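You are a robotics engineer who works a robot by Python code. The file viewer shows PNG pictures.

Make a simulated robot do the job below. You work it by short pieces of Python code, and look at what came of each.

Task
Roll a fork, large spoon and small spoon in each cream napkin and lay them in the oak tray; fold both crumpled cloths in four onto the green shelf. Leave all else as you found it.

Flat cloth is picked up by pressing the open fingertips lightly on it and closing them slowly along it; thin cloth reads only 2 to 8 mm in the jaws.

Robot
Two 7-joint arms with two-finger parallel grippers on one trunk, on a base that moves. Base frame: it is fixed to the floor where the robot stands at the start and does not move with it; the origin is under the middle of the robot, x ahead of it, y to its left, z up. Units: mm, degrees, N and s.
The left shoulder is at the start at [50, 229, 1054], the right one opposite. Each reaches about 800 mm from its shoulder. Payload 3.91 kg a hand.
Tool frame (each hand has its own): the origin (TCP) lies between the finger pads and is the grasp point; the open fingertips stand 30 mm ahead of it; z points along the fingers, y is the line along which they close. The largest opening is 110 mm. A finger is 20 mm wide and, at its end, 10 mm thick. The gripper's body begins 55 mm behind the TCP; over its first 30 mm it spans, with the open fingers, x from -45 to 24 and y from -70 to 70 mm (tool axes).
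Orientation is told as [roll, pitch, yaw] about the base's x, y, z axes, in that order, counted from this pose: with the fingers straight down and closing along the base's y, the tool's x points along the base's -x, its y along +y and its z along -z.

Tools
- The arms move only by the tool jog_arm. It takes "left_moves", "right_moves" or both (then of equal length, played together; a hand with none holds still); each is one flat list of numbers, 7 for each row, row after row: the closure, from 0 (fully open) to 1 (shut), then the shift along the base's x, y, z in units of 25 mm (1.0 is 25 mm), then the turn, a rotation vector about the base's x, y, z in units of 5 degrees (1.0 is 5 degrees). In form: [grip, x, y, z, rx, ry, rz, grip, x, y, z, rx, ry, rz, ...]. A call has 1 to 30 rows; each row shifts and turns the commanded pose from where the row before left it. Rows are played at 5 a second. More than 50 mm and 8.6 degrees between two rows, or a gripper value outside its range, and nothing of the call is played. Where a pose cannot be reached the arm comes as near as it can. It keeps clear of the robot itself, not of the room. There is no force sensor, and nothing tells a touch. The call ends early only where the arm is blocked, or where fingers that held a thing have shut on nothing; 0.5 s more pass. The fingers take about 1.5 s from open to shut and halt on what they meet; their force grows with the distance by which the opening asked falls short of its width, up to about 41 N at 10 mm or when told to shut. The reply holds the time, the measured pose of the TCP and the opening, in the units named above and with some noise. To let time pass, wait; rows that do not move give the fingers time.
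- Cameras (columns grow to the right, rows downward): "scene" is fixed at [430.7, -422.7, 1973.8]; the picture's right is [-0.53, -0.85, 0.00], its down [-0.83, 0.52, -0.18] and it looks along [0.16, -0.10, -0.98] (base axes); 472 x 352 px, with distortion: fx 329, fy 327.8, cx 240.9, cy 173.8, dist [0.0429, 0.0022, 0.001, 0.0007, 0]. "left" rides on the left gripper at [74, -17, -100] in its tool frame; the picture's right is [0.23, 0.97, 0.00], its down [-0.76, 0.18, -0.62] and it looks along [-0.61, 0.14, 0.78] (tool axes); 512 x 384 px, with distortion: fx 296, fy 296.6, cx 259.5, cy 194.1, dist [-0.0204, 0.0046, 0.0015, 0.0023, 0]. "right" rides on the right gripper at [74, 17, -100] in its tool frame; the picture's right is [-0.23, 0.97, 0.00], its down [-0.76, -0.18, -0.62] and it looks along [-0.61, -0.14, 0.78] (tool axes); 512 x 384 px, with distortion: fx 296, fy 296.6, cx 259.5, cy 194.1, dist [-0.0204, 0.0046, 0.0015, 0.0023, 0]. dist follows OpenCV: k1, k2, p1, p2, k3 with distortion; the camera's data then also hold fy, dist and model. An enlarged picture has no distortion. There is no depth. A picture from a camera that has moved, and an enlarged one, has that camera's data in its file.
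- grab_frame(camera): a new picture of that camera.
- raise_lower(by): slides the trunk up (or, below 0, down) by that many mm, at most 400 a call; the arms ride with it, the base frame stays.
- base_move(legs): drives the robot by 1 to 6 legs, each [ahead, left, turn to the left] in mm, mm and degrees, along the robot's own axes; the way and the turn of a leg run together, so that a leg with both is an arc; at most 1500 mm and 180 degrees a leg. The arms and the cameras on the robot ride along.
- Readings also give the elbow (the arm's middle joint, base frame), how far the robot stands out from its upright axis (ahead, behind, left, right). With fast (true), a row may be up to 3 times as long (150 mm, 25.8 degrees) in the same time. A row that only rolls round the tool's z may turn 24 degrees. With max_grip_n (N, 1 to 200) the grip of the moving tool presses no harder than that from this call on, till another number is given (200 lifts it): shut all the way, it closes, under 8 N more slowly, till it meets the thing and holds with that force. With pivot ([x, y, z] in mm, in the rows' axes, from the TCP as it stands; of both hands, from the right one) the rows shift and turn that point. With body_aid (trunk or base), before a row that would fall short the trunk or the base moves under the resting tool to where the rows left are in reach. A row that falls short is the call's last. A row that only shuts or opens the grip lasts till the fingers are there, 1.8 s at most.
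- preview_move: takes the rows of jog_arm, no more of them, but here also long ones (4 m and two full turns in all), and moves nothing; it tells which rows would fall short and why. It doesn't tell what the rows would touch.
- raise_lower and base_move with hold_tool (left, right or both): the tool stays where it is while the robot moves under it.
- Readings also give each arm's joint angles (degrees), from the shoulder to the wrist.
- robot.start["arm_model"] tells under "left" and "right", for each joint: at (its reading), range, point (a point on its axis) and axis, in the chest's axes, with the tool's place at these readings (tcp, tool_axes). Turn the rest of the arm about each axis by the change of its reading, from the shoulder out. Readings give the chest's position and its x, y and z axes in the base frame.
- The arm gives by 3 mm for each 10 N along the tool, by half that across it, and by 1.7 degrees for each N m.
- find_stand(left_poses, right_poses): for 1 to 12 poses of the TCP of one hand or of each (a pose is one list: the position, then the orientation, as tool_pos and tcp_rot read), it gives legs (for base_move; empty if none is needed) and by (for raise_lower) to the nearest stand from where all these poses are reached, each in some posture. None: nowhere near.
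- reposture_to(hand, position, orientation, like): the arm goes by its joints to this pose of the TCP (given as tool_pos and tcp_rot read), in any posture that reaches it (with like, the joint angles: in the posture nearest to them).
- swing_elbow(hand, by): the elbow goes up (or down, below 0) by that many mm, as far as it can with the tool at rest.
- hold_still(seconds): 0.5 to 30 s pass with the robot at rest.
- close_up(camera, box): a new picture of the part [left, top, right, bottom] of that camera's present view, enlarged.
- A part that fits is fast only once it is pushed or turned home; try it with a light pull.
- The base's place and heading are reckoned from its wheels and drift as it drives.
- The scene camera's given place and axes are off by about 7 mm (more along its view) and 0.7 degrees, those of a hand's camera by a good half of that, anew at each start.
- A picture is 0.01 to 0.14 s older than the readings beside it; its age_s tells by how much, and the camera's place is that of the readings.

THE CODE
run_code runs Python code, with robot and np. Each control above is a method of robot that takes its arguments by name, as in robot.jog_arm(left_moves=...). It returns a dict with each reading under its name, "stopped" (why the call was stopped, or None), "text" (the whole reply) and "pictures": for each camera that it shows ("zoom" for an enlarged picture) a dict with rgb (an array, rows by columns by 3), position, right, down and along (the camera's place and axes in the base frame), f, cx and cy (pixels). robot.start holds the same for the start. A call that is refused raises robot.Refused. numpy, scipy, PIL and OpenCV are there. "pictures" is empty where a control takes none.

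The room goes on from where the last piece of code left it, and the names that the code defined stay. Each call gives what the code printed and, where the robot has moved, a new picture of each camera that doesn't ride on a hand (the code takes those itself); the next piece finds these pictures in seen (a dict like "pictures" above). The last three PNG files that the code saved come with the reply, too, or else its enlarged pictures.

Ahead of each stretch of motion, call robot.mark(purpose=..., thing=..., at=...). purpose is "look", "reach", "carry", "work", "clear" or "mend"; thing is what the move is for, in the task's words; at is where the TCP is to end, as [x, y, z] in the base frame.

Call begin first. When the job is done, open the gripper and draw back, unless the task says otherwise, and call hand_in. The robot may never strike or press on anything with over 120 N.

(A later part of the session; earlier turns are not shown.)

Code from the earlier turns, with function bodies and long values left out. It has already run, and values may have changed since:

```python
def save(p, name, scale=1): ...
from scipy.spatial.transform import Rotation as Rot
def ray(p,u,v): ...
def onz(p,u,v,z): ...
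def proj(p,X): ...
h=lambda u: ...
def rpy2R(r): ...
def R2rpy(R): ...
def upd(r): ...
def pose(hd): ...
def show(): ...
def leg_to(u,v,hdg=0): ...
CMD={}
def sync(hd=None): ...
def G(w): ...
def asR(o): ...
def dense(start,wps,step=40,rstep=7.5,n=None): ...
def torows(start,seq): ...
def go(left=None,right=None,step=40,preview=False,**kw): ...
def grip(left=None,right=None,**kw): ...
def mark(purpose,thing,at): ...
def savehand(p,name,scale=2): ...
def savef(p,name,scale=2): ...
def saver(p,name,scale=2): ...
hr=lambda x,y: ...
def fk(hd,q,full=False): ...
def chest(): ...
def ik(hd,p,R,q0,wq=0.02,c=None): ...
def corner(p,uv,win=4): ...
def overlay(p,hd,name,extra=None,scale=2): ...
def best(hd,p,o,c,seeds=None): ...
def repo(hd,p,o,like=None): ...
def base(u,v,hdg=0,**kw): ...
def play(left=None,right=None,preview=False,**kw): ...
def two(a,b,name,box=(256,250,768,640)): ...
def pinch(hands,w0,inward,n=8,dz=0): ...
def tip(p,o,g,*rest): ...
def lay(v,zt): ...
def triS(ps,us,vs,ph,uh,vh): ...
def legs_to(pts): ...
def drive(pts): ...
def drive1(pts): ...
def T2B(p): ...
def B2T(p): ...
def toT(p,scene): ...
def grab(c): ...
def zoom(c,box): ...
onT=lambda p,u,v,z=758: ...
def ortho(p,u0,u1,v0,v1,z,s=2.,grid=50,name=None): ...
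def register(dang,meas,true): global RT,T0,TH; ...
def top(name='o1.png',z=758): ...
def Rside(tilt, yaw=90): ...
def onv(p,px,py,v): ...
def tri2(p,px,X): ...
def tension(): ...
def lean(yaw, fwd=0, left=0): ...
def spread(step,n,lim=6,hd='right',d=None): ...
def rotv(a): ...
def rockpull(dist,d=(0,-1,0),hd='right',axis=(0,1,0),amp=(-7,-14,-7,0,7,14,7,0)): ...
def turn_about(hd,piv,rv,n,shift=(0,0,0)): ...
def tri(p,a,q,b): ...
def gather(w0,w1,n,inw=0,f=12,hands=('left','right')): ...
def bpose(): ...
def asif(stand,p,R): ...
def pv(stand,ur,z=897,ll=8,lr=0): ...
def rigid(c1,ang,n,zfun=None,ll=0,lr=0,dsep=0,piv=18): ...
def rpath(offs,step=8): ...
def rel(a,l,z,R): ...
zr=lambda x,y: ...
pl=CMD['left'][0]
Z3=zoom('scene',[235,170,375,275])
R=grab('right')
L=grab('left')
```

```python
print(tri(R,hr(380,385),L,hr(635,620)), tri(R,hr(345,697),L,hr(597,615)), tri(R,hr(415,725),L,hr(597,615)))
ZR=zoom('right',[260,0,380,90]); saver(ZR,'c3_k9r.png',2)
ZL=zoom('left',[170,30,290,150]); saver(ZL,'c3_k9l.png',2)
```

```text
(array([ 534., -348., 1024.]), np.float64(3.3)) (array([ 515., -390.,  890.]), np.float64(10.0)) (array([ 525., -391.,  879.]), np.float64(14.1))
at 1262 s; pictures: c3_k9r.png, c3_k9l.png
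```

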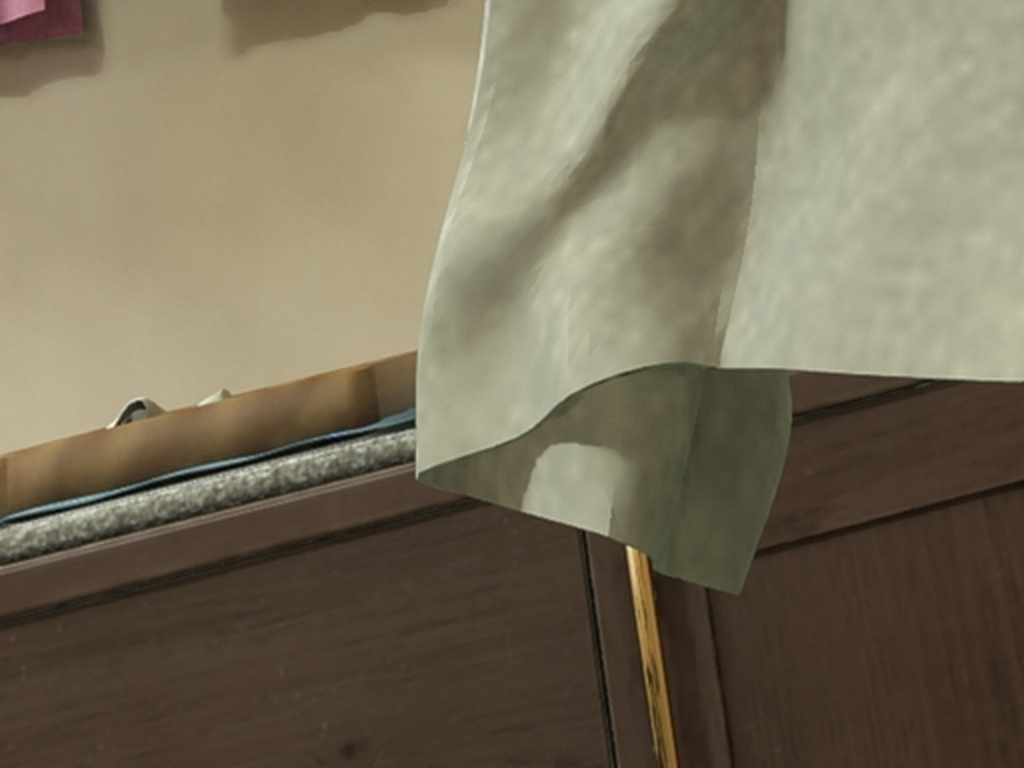

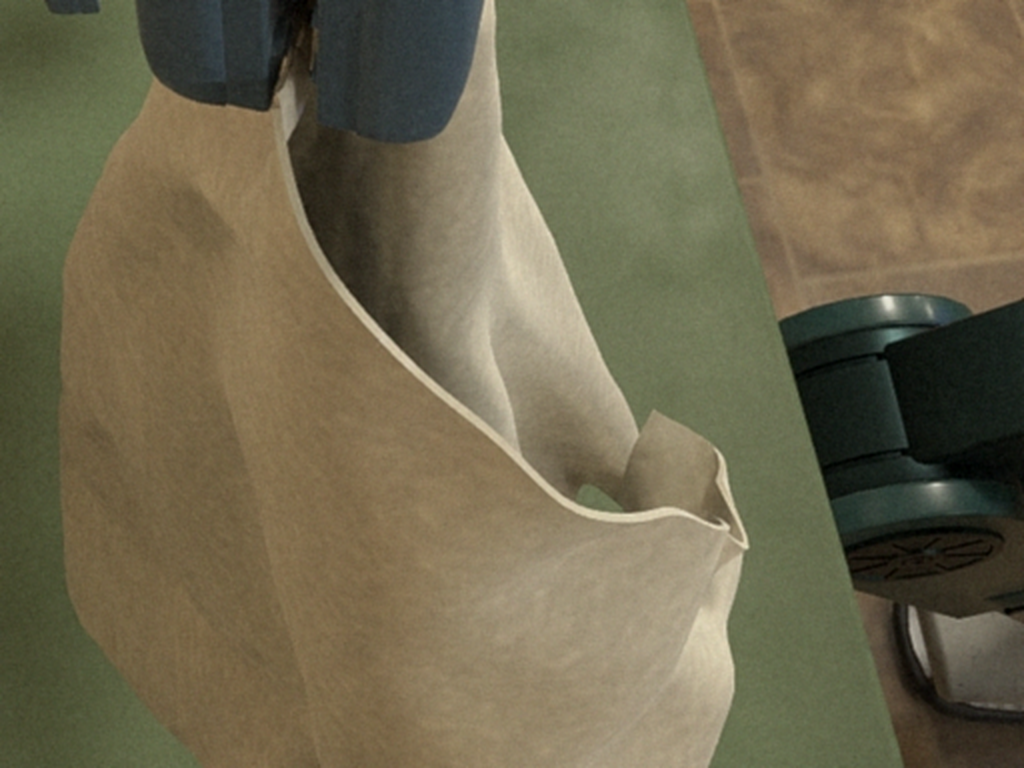

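```python
Rz=lambda a:Rot.from_euler('z',a,degrees=True).as_matrix()
Rr=Rz(-30)@lean(90,0,80)
lw=[((580,-365,1195),(0,0,295),1.0,12)]; rw=[(np.array([555,-428,945])-75*Rr[:,2],Rr,G(50),15)]
go(left=lw,right=rw,preview=True)
go(left=lw,right=rw)
R=grab('right'); saver(R,'c3_l1r.png',2); L=grab('left'); saver(L,'c3_l1l.png',2)
```

```text
PREVIEW every row is in reach
NOTE ["left joints allow a turn about the tool's z of: [340.0, -20.0]", "right joints allow a turn about the tool's z of: [250.0, -150.0]"]
left at [ 579.9 -364.6 1195.2] [ -0.3   0.1 -65. ] w 2.3 err [-0.1  0.4  0.2] 0.3
right at [ 518.4 -491.   958.6] [ -0.1 -80.1  60.2] w 48.8 err [0.3 1.  0.6] 0.1
at 1266 s; pictures: scene, c3_l1r.png, c3_l1l.png
```

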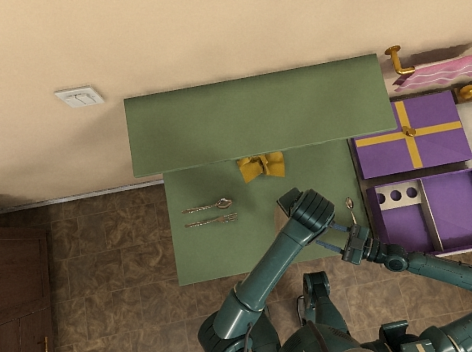

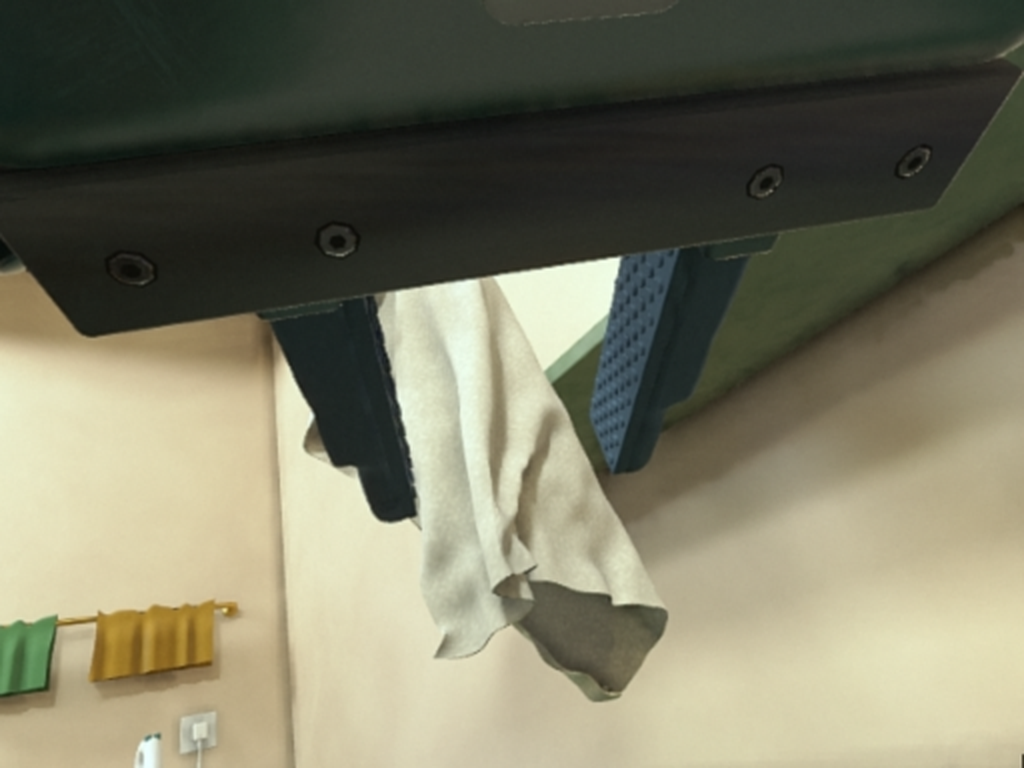

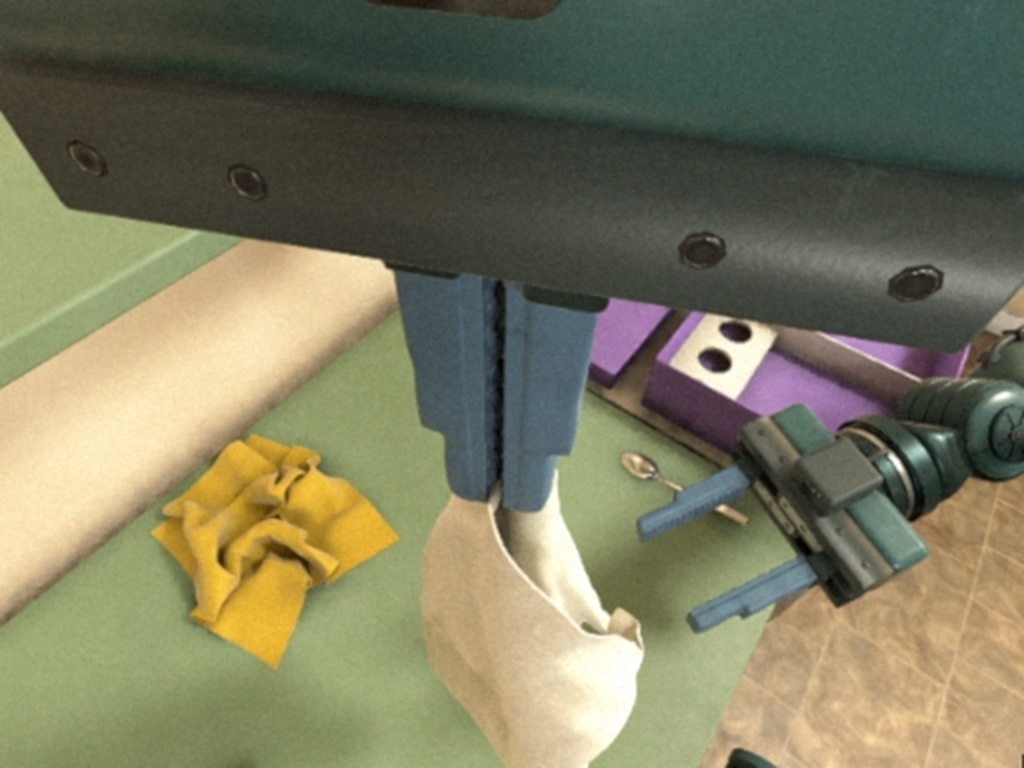

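```python
for q in [(434,657),(497,592),(535,567),(422,590)]:
    print(q,[onv(R,*hr(*q),v).round() for v in (-420,-400,-380,-360)])
ZL=zoom('left',[170,40,260,110]); saver(ZL,'c3_l2l.png',2)
Z3=zoom('scene',[262,185,342,245]); save(Z3,'c3_l2z.png',2)
```

```text
(434, 657) [array([ 529., -420.,  917.]), array([ 540., -400.,  918.]), array([ 550., -380.,  920.]), array([ 560., -360.,  922.])]
(497, 592) [array([ 554., -420.,  931.]), array([ 567., -400.,  935.]), array([ 581., -380.,  938.]), array([ 594., -360.,  942.])]
(535, 567) [array([ 571., -420.,  938.]), array([ 586., -400.,  942.]), array([ 601., -380.,  946.]), array([ 617., -360.,  951.])]
(422, 590) [array([ 529., -420.,  935.]), array([ 539., -400.,  939.]), array([ 549., -380.,  943.]), array([ 559., -360.,  947.])]
at 1267 s; pictures: c3_l2l.png, c3_l2z.png
```

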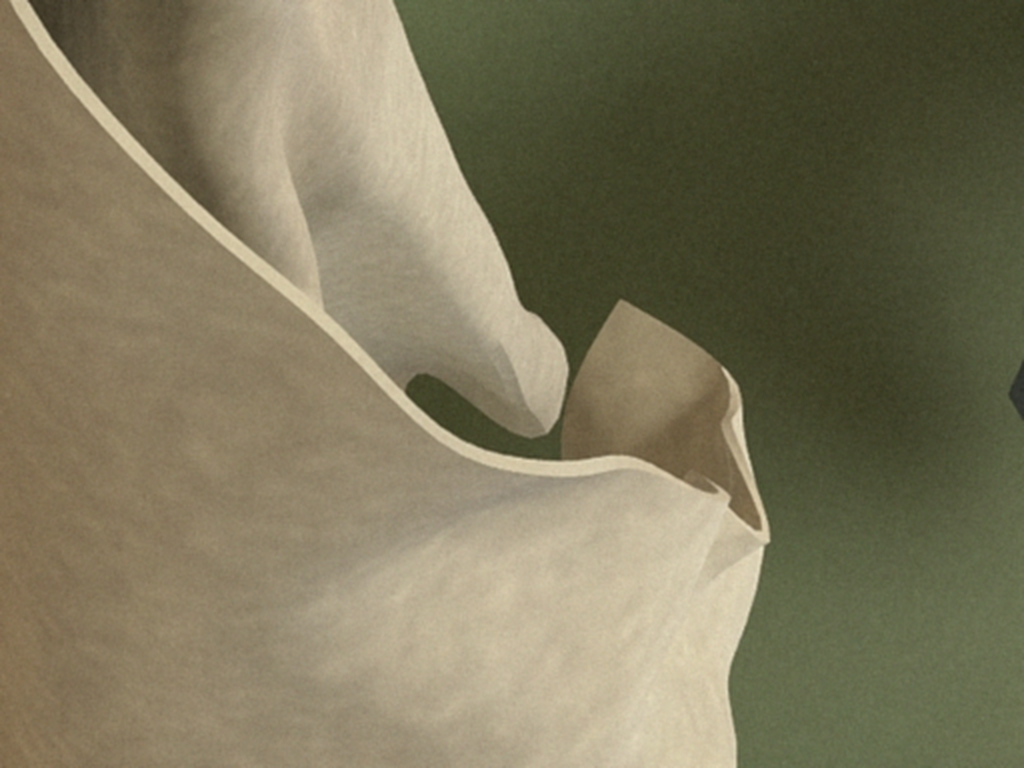

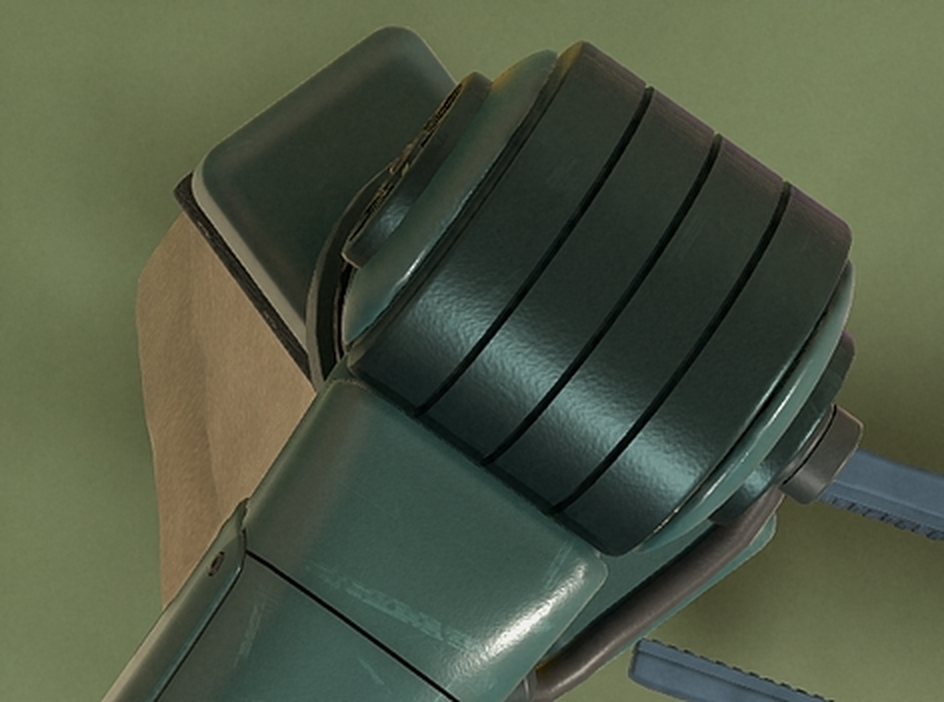

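```python
for a,b in [((434,657),(540,437)),((434,657),(565,380)),((470,655),(490,420)),((510,625),(420,373))]:
    print(tri(R,hr(*a),ZL,hr(*b)))
print(CMD['right'][1])
```

```text
(array([ 543., -418.,  919.]), np.float64(21.9))
(array([ 542., -424.,  919.]), np.float64(26.1))
(array([ 551., -417.,  917.]), np.float64(15.9))
(array([ 563., -417.,  923.]), np.float64(8.4))
[[-0.1 -0.9  0.5]
 [-0.2  0.5  0.9]
 [-1.   0.  -0.2]]
at 1267 s; pictures: none, as the robot has not moved
```

```python
show()
Rr=Rz(-15)@lean(90,0,110)
tgt=np.array([548,-388,976.])
lw=[((580,-365,1245),(0,0,295),1.0,12)]; rw=[(tgt-85*Rr[:,2],Rr,G(34),15)]
go(left=lw,right=rw)
show()
R=grab('right'); saver(R,'c3_l3r.png',2)
```

```text
left [ 579.9 -364.6 1195.2] [ -0.3   0.1 -65. ] w 2.3 q [141.3, -0.3, -115.7, 51.5, -35.4, 105.9, 161.3] elb [ 375.6 -167.8 1288.2]
right [ 518.4 -491.   958.6] [ -0.1 -80.1  60.2] w 48.8 q [103.0, 76.9, -119.1, 138.9, 129.4, 4.7, -49.3] elb [ 278.4 -905.4 1062. ]
base [ 130.8 -385.1] 1.3 chest z 1051.7 t 1265.3 stopped None out [510.0, 300.0, 300.0, 590.0]
NOTE ["left joints allow a turn about the tool's z of: [320.0, -20.0]", "right joints allow a turn about the tool's z of: [170.0, -280.0]"]
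left at [ 579.3 -364.6 1245.3] [ -0.2   0.  -65.1] w 2.3 err [-0.7  0.4  0.3] 0.2
right at [ 527.2 -464.   946.2] [ 179.7  -70.1 -105. ] w 33.3 err [-0.1  1.1 -0.7] 0.3
left [ 579.3 -364.6 1245.3] [ -0.2   0.  -65.1] w 2.3 q [144.9, -10.0, -130.8, 32.2, -22.1, 115.2, 150.6] elb [ 360.6 -216.5 1291. ]
right [ 527.2 -464.   946.2] [ 179.7  -70.1 -105. ] w 33.3 q [73.7, 63.0, -106.0, 119.6, 51.7, 43.4, 15.3] elb [ 340.9 -873.6 1002. ]
base [ 130.8 -385.1] 1.3 chest z 1051.2 t 1269.9 stopped None out [510.0, 300.0, 300.0, 560.0]
at 1270 s; pictures: scene, c3_l3r.png
```

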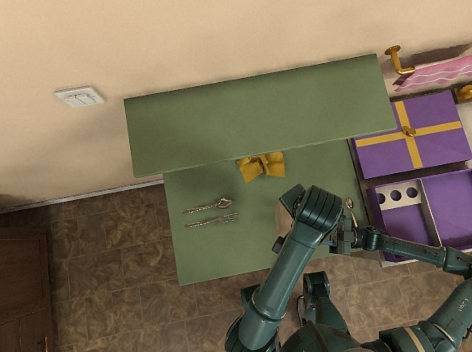

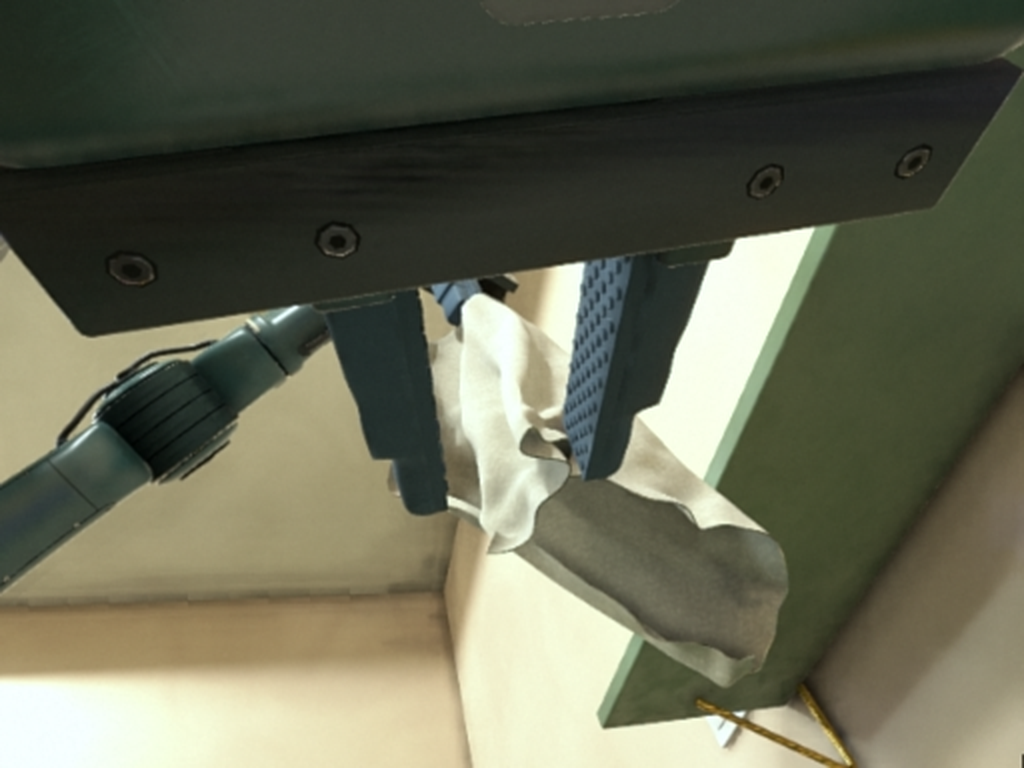

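```python
def rayx(p,px,A,B):
    c1=np.array(p['position']); d1=onT(p,*px,2000 if False else 0)-c1; A=np.array(A,float); d2=np.array(B,float)-A
    t=np.linalg.lstsq(np.stack([d1,-d2],1),A-c1,rcond=None)[0]; a=c1+t[0]*d1; b=A+t[1]*d2; return a.round(1),round(np.linalg.norm(a-b),1)
cn,e=rayx(R,hr(489,552),(529,-420,967),(560,-360,972)); print(cn,e)
print(rayx(R,hr(522,452),(554,-420,981),(594,-360,992)))
p,Rr,_=CMD['right']; print('tool coords',Rr.T@(cn-pose('right')[0]))
```

```text
[ 541.  -394.2  968.9] 1.2
(array([ 548.1, -424.5,  979.7]), np.float64(2.5))
tool coords [ 3.   4.7 74.5]
at 1270 s; pictures: none, as the robot has not moved
```

```python
mark('mend','second cream napkin',cn)
p1=cn-Rr@np.array([5,1,22.])
go(right=[(p1,Rr,G(30),10)])
R=grab('right'); ZR=zoom('right',[190,100,330,205]); saver(ZR,'c3_l4a.png',2)
grip(right=1.0,max_grip_n=25)
R=grab('right'); ZR=zoom('right',[170,70,350,205]); saver(ZR,'c3_l4b.png',2)
```

```text
NOTE ["right joints allow a turn about the tool's z of: [170.0, -290.0]"]
right at [ 536.1 -415.6  965.8] [ 179.6  -70.1 -105. ] w 30.4 err [-0.1  0.5 -0.3] 0.4
NOTE ["right joints allow a turn about the tool's z of: [170.0, -290.0]"]
right at [ 535.8 -415.2  965.8] [ 179.5  -70.1 -104.9] w 1.7 err [-0.3  0.9 -0.3] 0.4
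at 1274 s; pictures: scene, c3_l4a.png, c3_l4b.png
```

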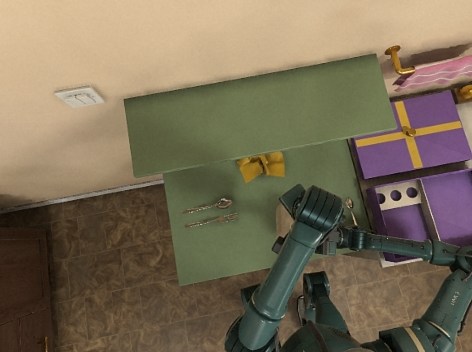

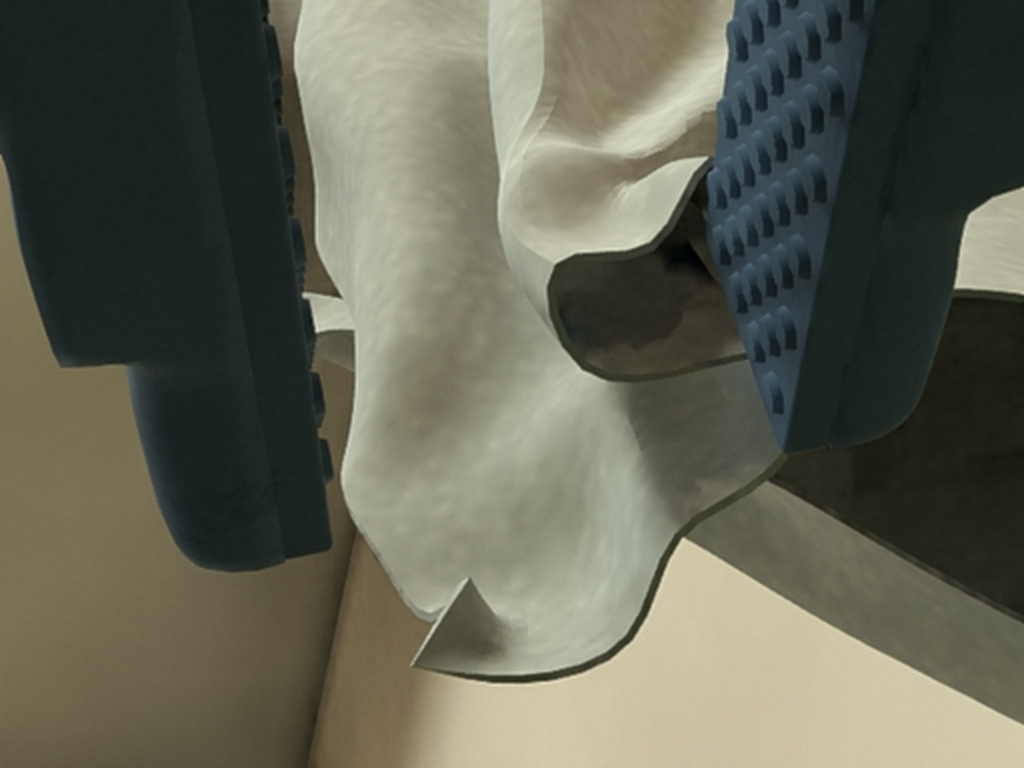

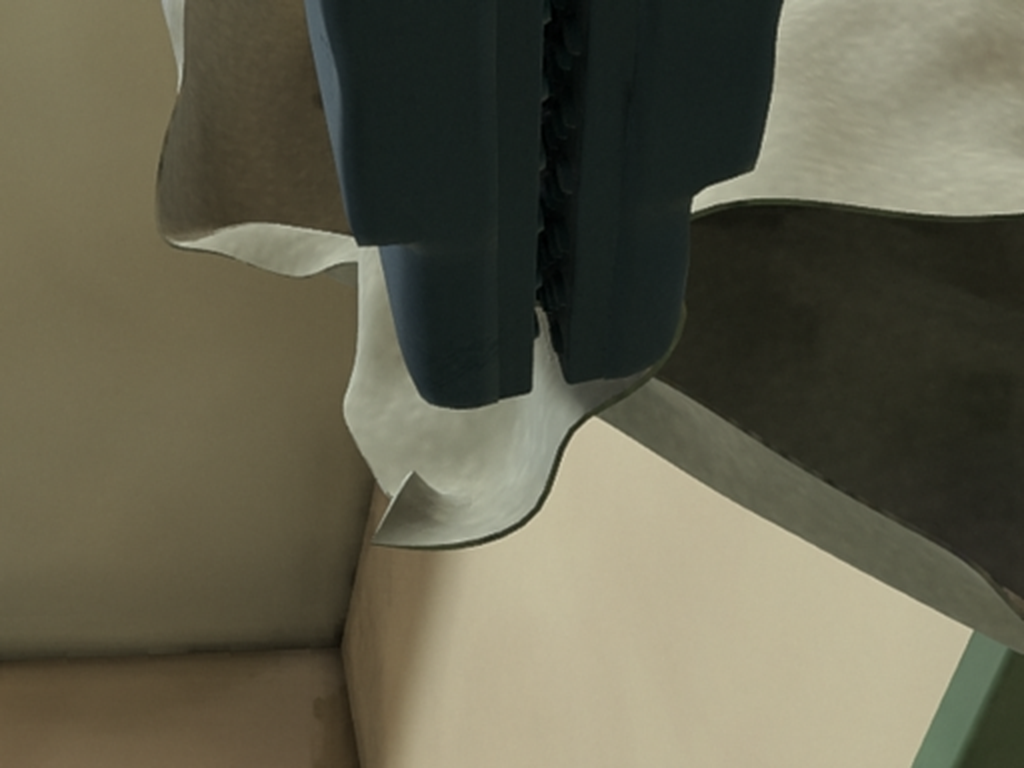

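```python
grip(right=G(34))
go(right=[(p1+Rr@np.array([13,0,0.]),Rr,G(34),5)])
R=grab('right'); ZR=zoom('right',[190,80,330,185]); saver(ZR,'c3_l5a.png',2)
```

```text
NOTE ["right joints allow a turn about the tool's z of: [170.0, -290.0]"]
right at [ 535.8 -415.2  965.8] [ 179.5  -70.1 -104.9] w 33.7 err [-0.3  0.9 -0.3] 0.4
NOTE ["right joints allow a turn about the tool's z of: [170.0, -280.0]"]
right at [ 536.9 -411.2  953.5] [ 179.5  -70.1 -104.9] w 33.7 err [-0.4  0.6 -0.4] 0.4
at 1276 s; pictures: scene, c3_l5a.png
```

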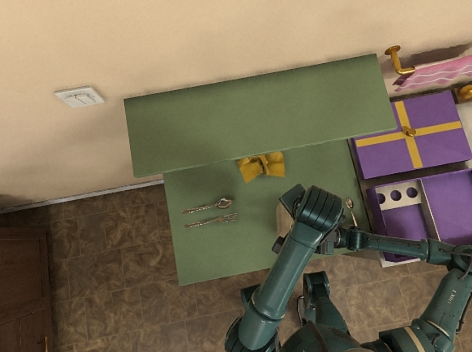

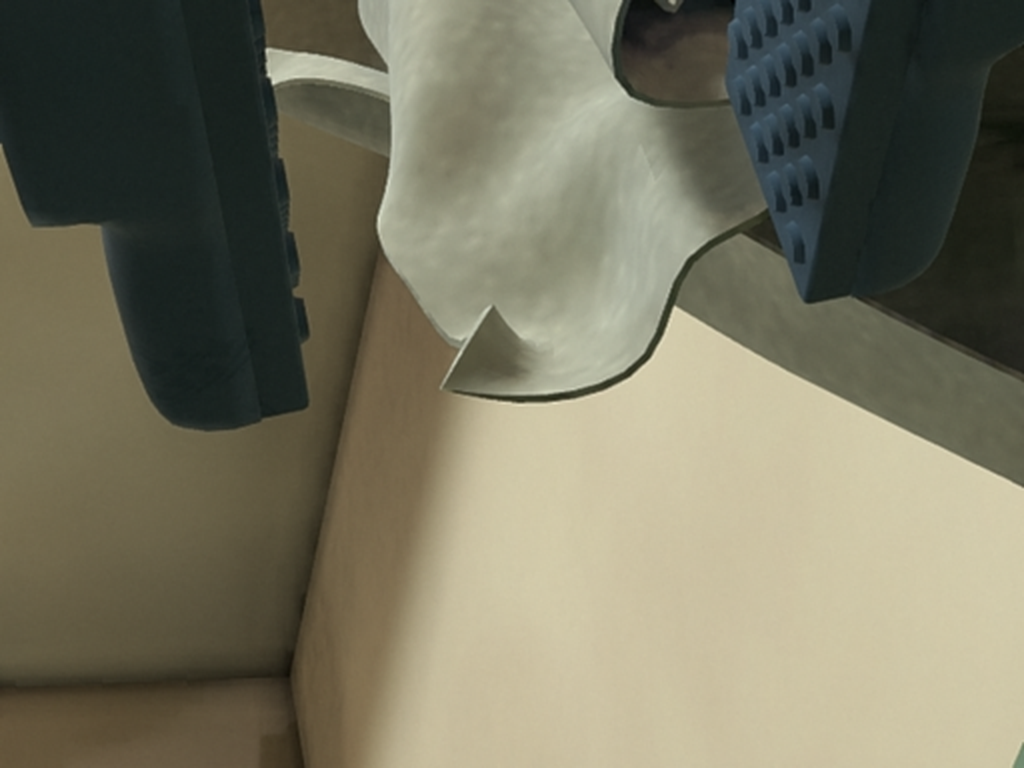

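```python
c2,e=rayx(ZR,hr(443,388),(529,-420,967),(560,-360,972)); print(c2,e,Rr.T@(c2-pose('right')[0]))
c=np.array(ZR['position']); d=onT(ZR,*hr(443,388),0)-c; d/=-np.linalg.norm(d)
for t in (130,140,150,160,170): print((c+t*d).round(),(Rr.T@(c+t*d-pose('right')[0])).round())
```

```text
[ 543.8 -366.6  969.8] 11.4 [ 0.   4.9 47.7]
[ 535. -390.  944.] [16.  8. 15.]
[ 537. -384.  951.] [12.  7. 24.]
[ 540. -377.  958.] [ 7.  6. 33.]
[ 542. -371.  965.] [ 3.  5. 42.]
[ 545. -364.  972.] [-2.  5. 51.]
at 1276 s; pictures: none, as the robot has not moved
```

```python
ZRa=ZR
p2=CMD['right'][0]+Rr@np.array([2,3,22.])
go(right=[(p2,Rr,G(34),6)])
R=grab('right'); ZR=zoom('right',[190,80,330,185]); saver(ZR,'c3_l6a.png',2)
```

```text
NOTE ["right joints allow a turn about the tool's z of: [170.0, -280.0]"]
right at [ 540.1 -389.9  959.5] [ 179.6  -70.  -105. ] w 33.7 err [ 0.2  0.5 -0. ] 0.4
at 1277 s; pictures: scene, c3_l6a.png
```

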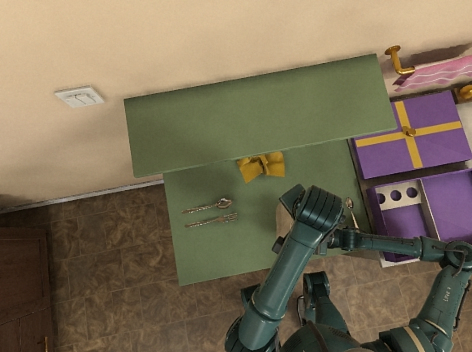

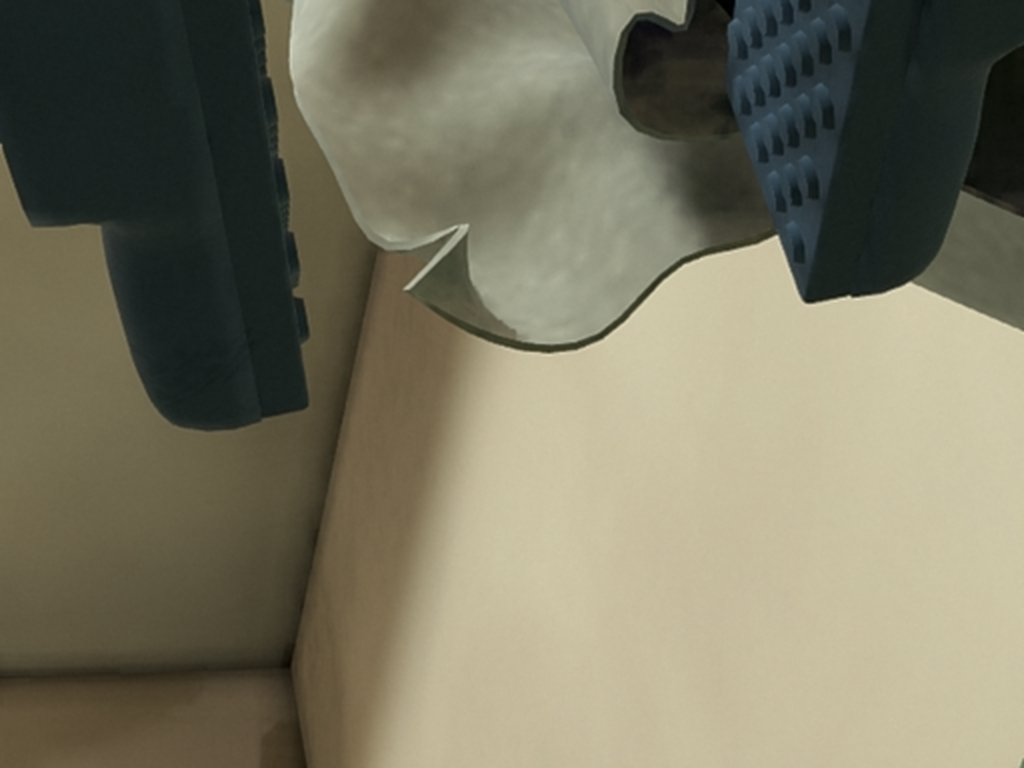

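```python
grip(right=1.0,max_grip_n=25)
R=grab('right'); ZR=zoom('right',[170,70,350,205]); saver(ZR,'c3_l7a.png',2)
```

```text
NOTE ["right joints allow a turn about the tool's z of: [170.0, -280.0]"]
right at [ 540.2 -389.8  959.3] [ 179.6  -70.  -104.9] w 0.7 err [ 0.2  0.6 -0.2] 0.3
at 1279 s; pictures: scene, c3_l7a.png
```

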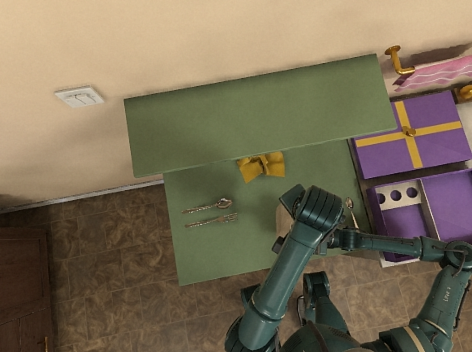

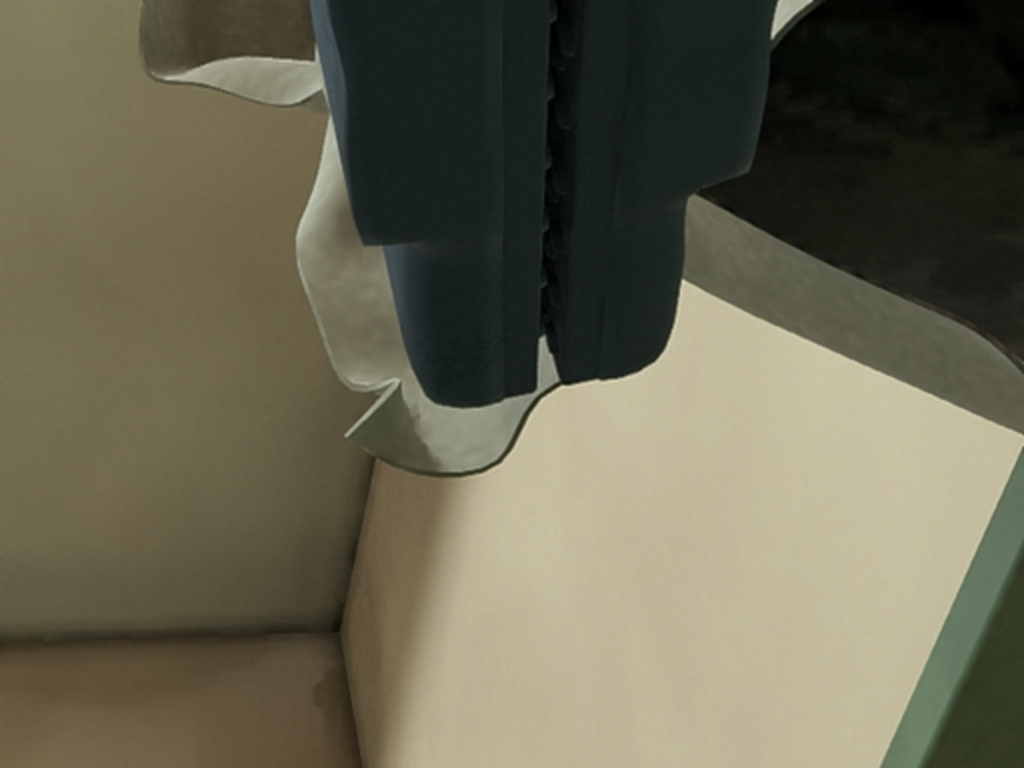

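```python
p,Rr,_=CMD['right']
go(right=[(p-60*Rr[:,2],Rr,G(30),20),((520,-560,950),lean(85,0,65),G(34),30),((520,-660,940),lean(90,0,10),G(34),30)],
   left=[((579,-368,1240),(0,0,295),1.0),((570,-410,1200),(0,0,285),1.0),((560,-470,1130),(0,0,275),1.0)])
go(left=[((555,-480,1070),(0,0,272),1.0,16),((555,-420,960),(0,0,270),1.0,20),((550,-320,850),(0,0,270),1.0,20),((548,-270,805),(0,0,270),1.0,14)])
Z=zoom('scene',[235,175,365,272.5]); ortho(Z,430,750,-660,-230,762,2.5,name='c3_l8o.png')
R=grab('right'); saver(R,'c3_l8r.png',2)
```

```text
NOTE ["left joints allow a turn about the tool's z of: [330.0, -30.0]", "right joints allow a turn about the tool's z of: [40.0, -310.0]"]
left at [ 560.  -469.7 1129.8] [ -0.4  -0.1 -84.9] w 2.3 err [-0.   0.3 -0.2] 0.4
right at [ 520.7 -659.6  939.8] [-0.2 -9.9 90.3] w 33.0 err [ 0.7  0.4 -0.2] 0.3
NOTE ["left joints allow a turn about the tool's z of: [330.0, -20.0]"]
left at [ 547.6 -269.7  804.7] [ -0.4   0.  -89.8] w 2.3 err [-0.4  0.3 -0.3] 0.4
at 1289 s; pictures: scene, c3_l8o.png, c3_l8r.png
```

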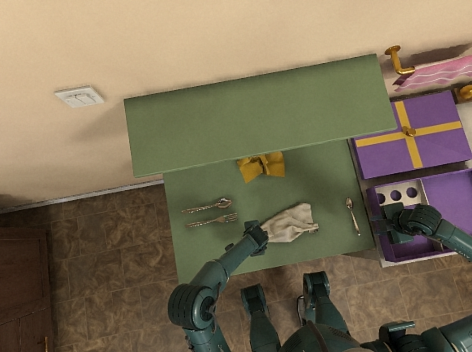

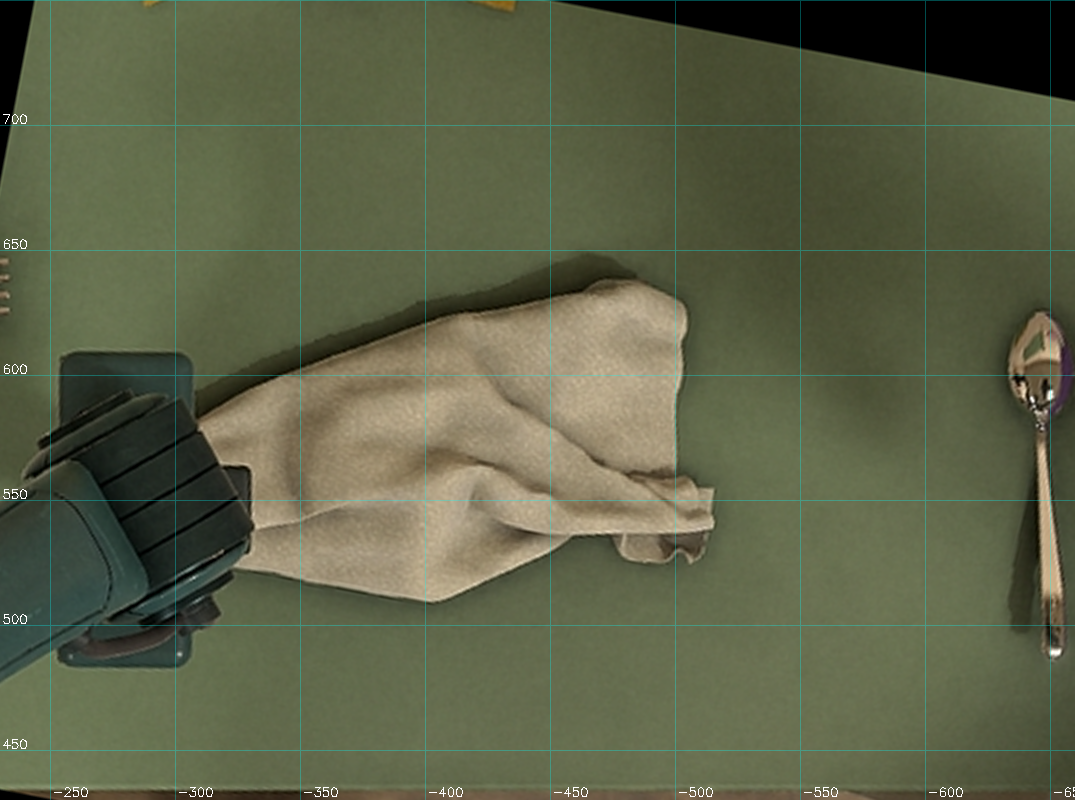

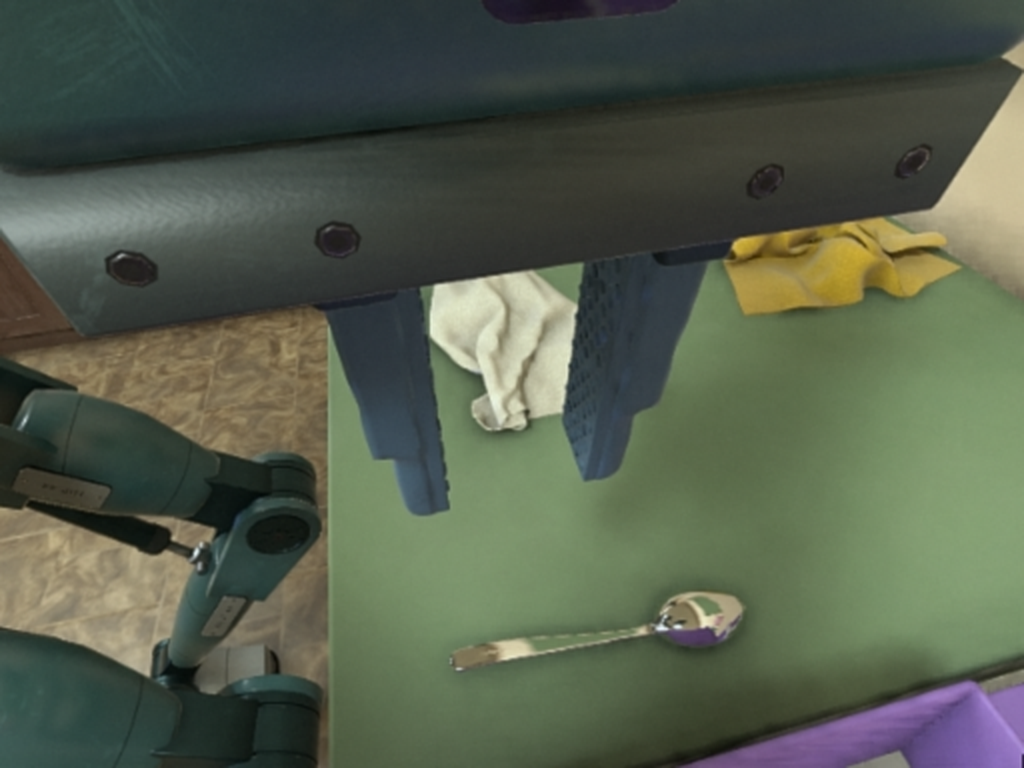

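```python
mark('mend','second cream napkin',(522,-503,792))
go(right=[((520,-580,890),lean(135,0,5),G(34),30),((521,-503,822),(0,0,180),G(34),25)])
show()
R=grab('right'); ZR=zoom('right',[190,80,330,185]); saver(ZR,'c3_l9a.png',2)
ortho(R,490,580,-550,-460,765,8,grid=10,name='c3_l9o.png');
```

```text
NOTE ["right joints allow a turn about the tool's z of: [100.0, -250.0]"]
right at [ 521.2 -501.5  821.6] [  -0.1    0.  -179.7] w 33.0 err [ 0.2  1.5 -0.4] 0.3
left [ 547.8 -269.9  804.9] [ -0.4   0.  -89.8] w 2.3 q [125.6, 10.3, -146.7, 106.7, -54.8, 40.7, 149.8] elb [ 433.3 -101.5 1215.9]
right [ 521.2 -501.5  821.6] [  -0.1    0.  -179.7] w 33.0 q [109.0, 34.8, -119.7, 116.4, -83.5, 66.8, 77.0] elb [ 441.2 -767.4 1128.1]
base [ 130.8 -385.1] 1.3 chest z 1050.9 t 1291.8 stopped None out [490.0, 300.0, 340.0, 460.0]
at 1292 s; pictures: scene, c3_l9a.png, c3_l9o.png
```

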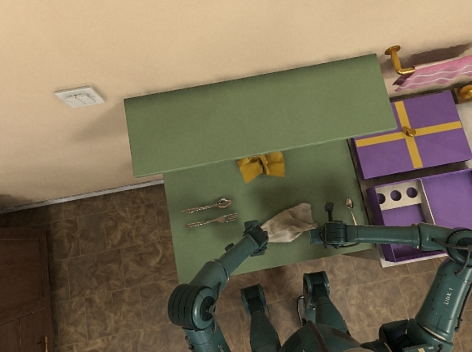

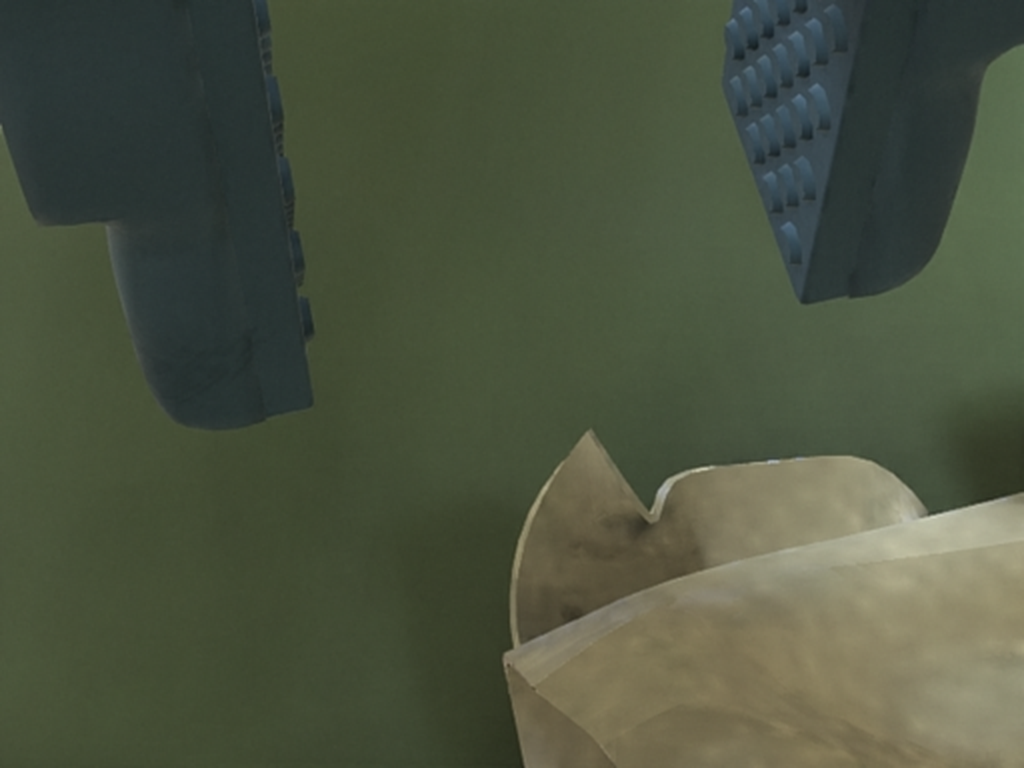

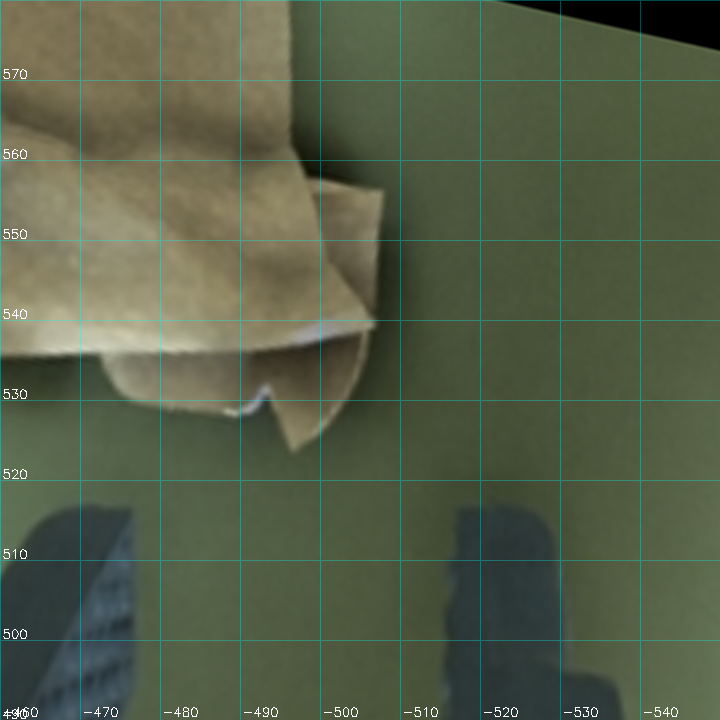

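```python
sync('right')
go(right=[((526,-495,805),(0,0,180),G(30),10),((526,-495,791),(0,0,180),G(30),6)])
grip(right=1.0,max_grip_n=25)
R=grab('right'); ZR=zoom('right',[170,70,350,205]); saver(ZR,'c3_m1a.png',2)
grip(left=G(26))
go(left=[((548,-262,835),(0,0,270),G(30),14),((548,-240,860),(0,0,270),G(60),18)])
L=grab('left'); ZL=zoom('left',[150,70,370,235]); saver(ZL,'c3_m1l.png',2)
Z=zoom('scene',[235,195,335,270]); ortho(Z,460,680,-540,-230,762,3,name='c3_m1o.png');
```

```text
NOTE ["right joints allow a turn about the tool's z of: [90.0, -250.0]"]
right at [ 526.4 -495.3  792. ] [ -0.2   0.  179.8] w 30.0 err [ 0.4 -0.3  1. ] 0.3
NOTE ["right joints allow a turn about the tool's z of: [90.0, -250.0]"]
right at [ 526.5 -495.4  792.1] [  0.1  -0.2 179.8] w 1.7 err [ 0.5 -0.4  1.1] 0.3
NOTE ["left joints allow a turn about the tool's z of: [330.0, -20.0]"]
left at [ 547.5 -269.7  805. ] [ -0.4   0.  -89.8] w 26.4 err [-0.5  0.3 -0. ] 0.4
NOTE ["left joints allow a turn about the tool's z of: [330.0, -30.0]"]
left at [ 547.6 -240.2  860. ] [ -0.3  -0.1 -89.9] w 60.1 err [-0.4 -0.2  0. ] 0.3
at 1298 s; pictures: scene, c3_m1a.png, c3_m1l.png, c3_m1o.png
```

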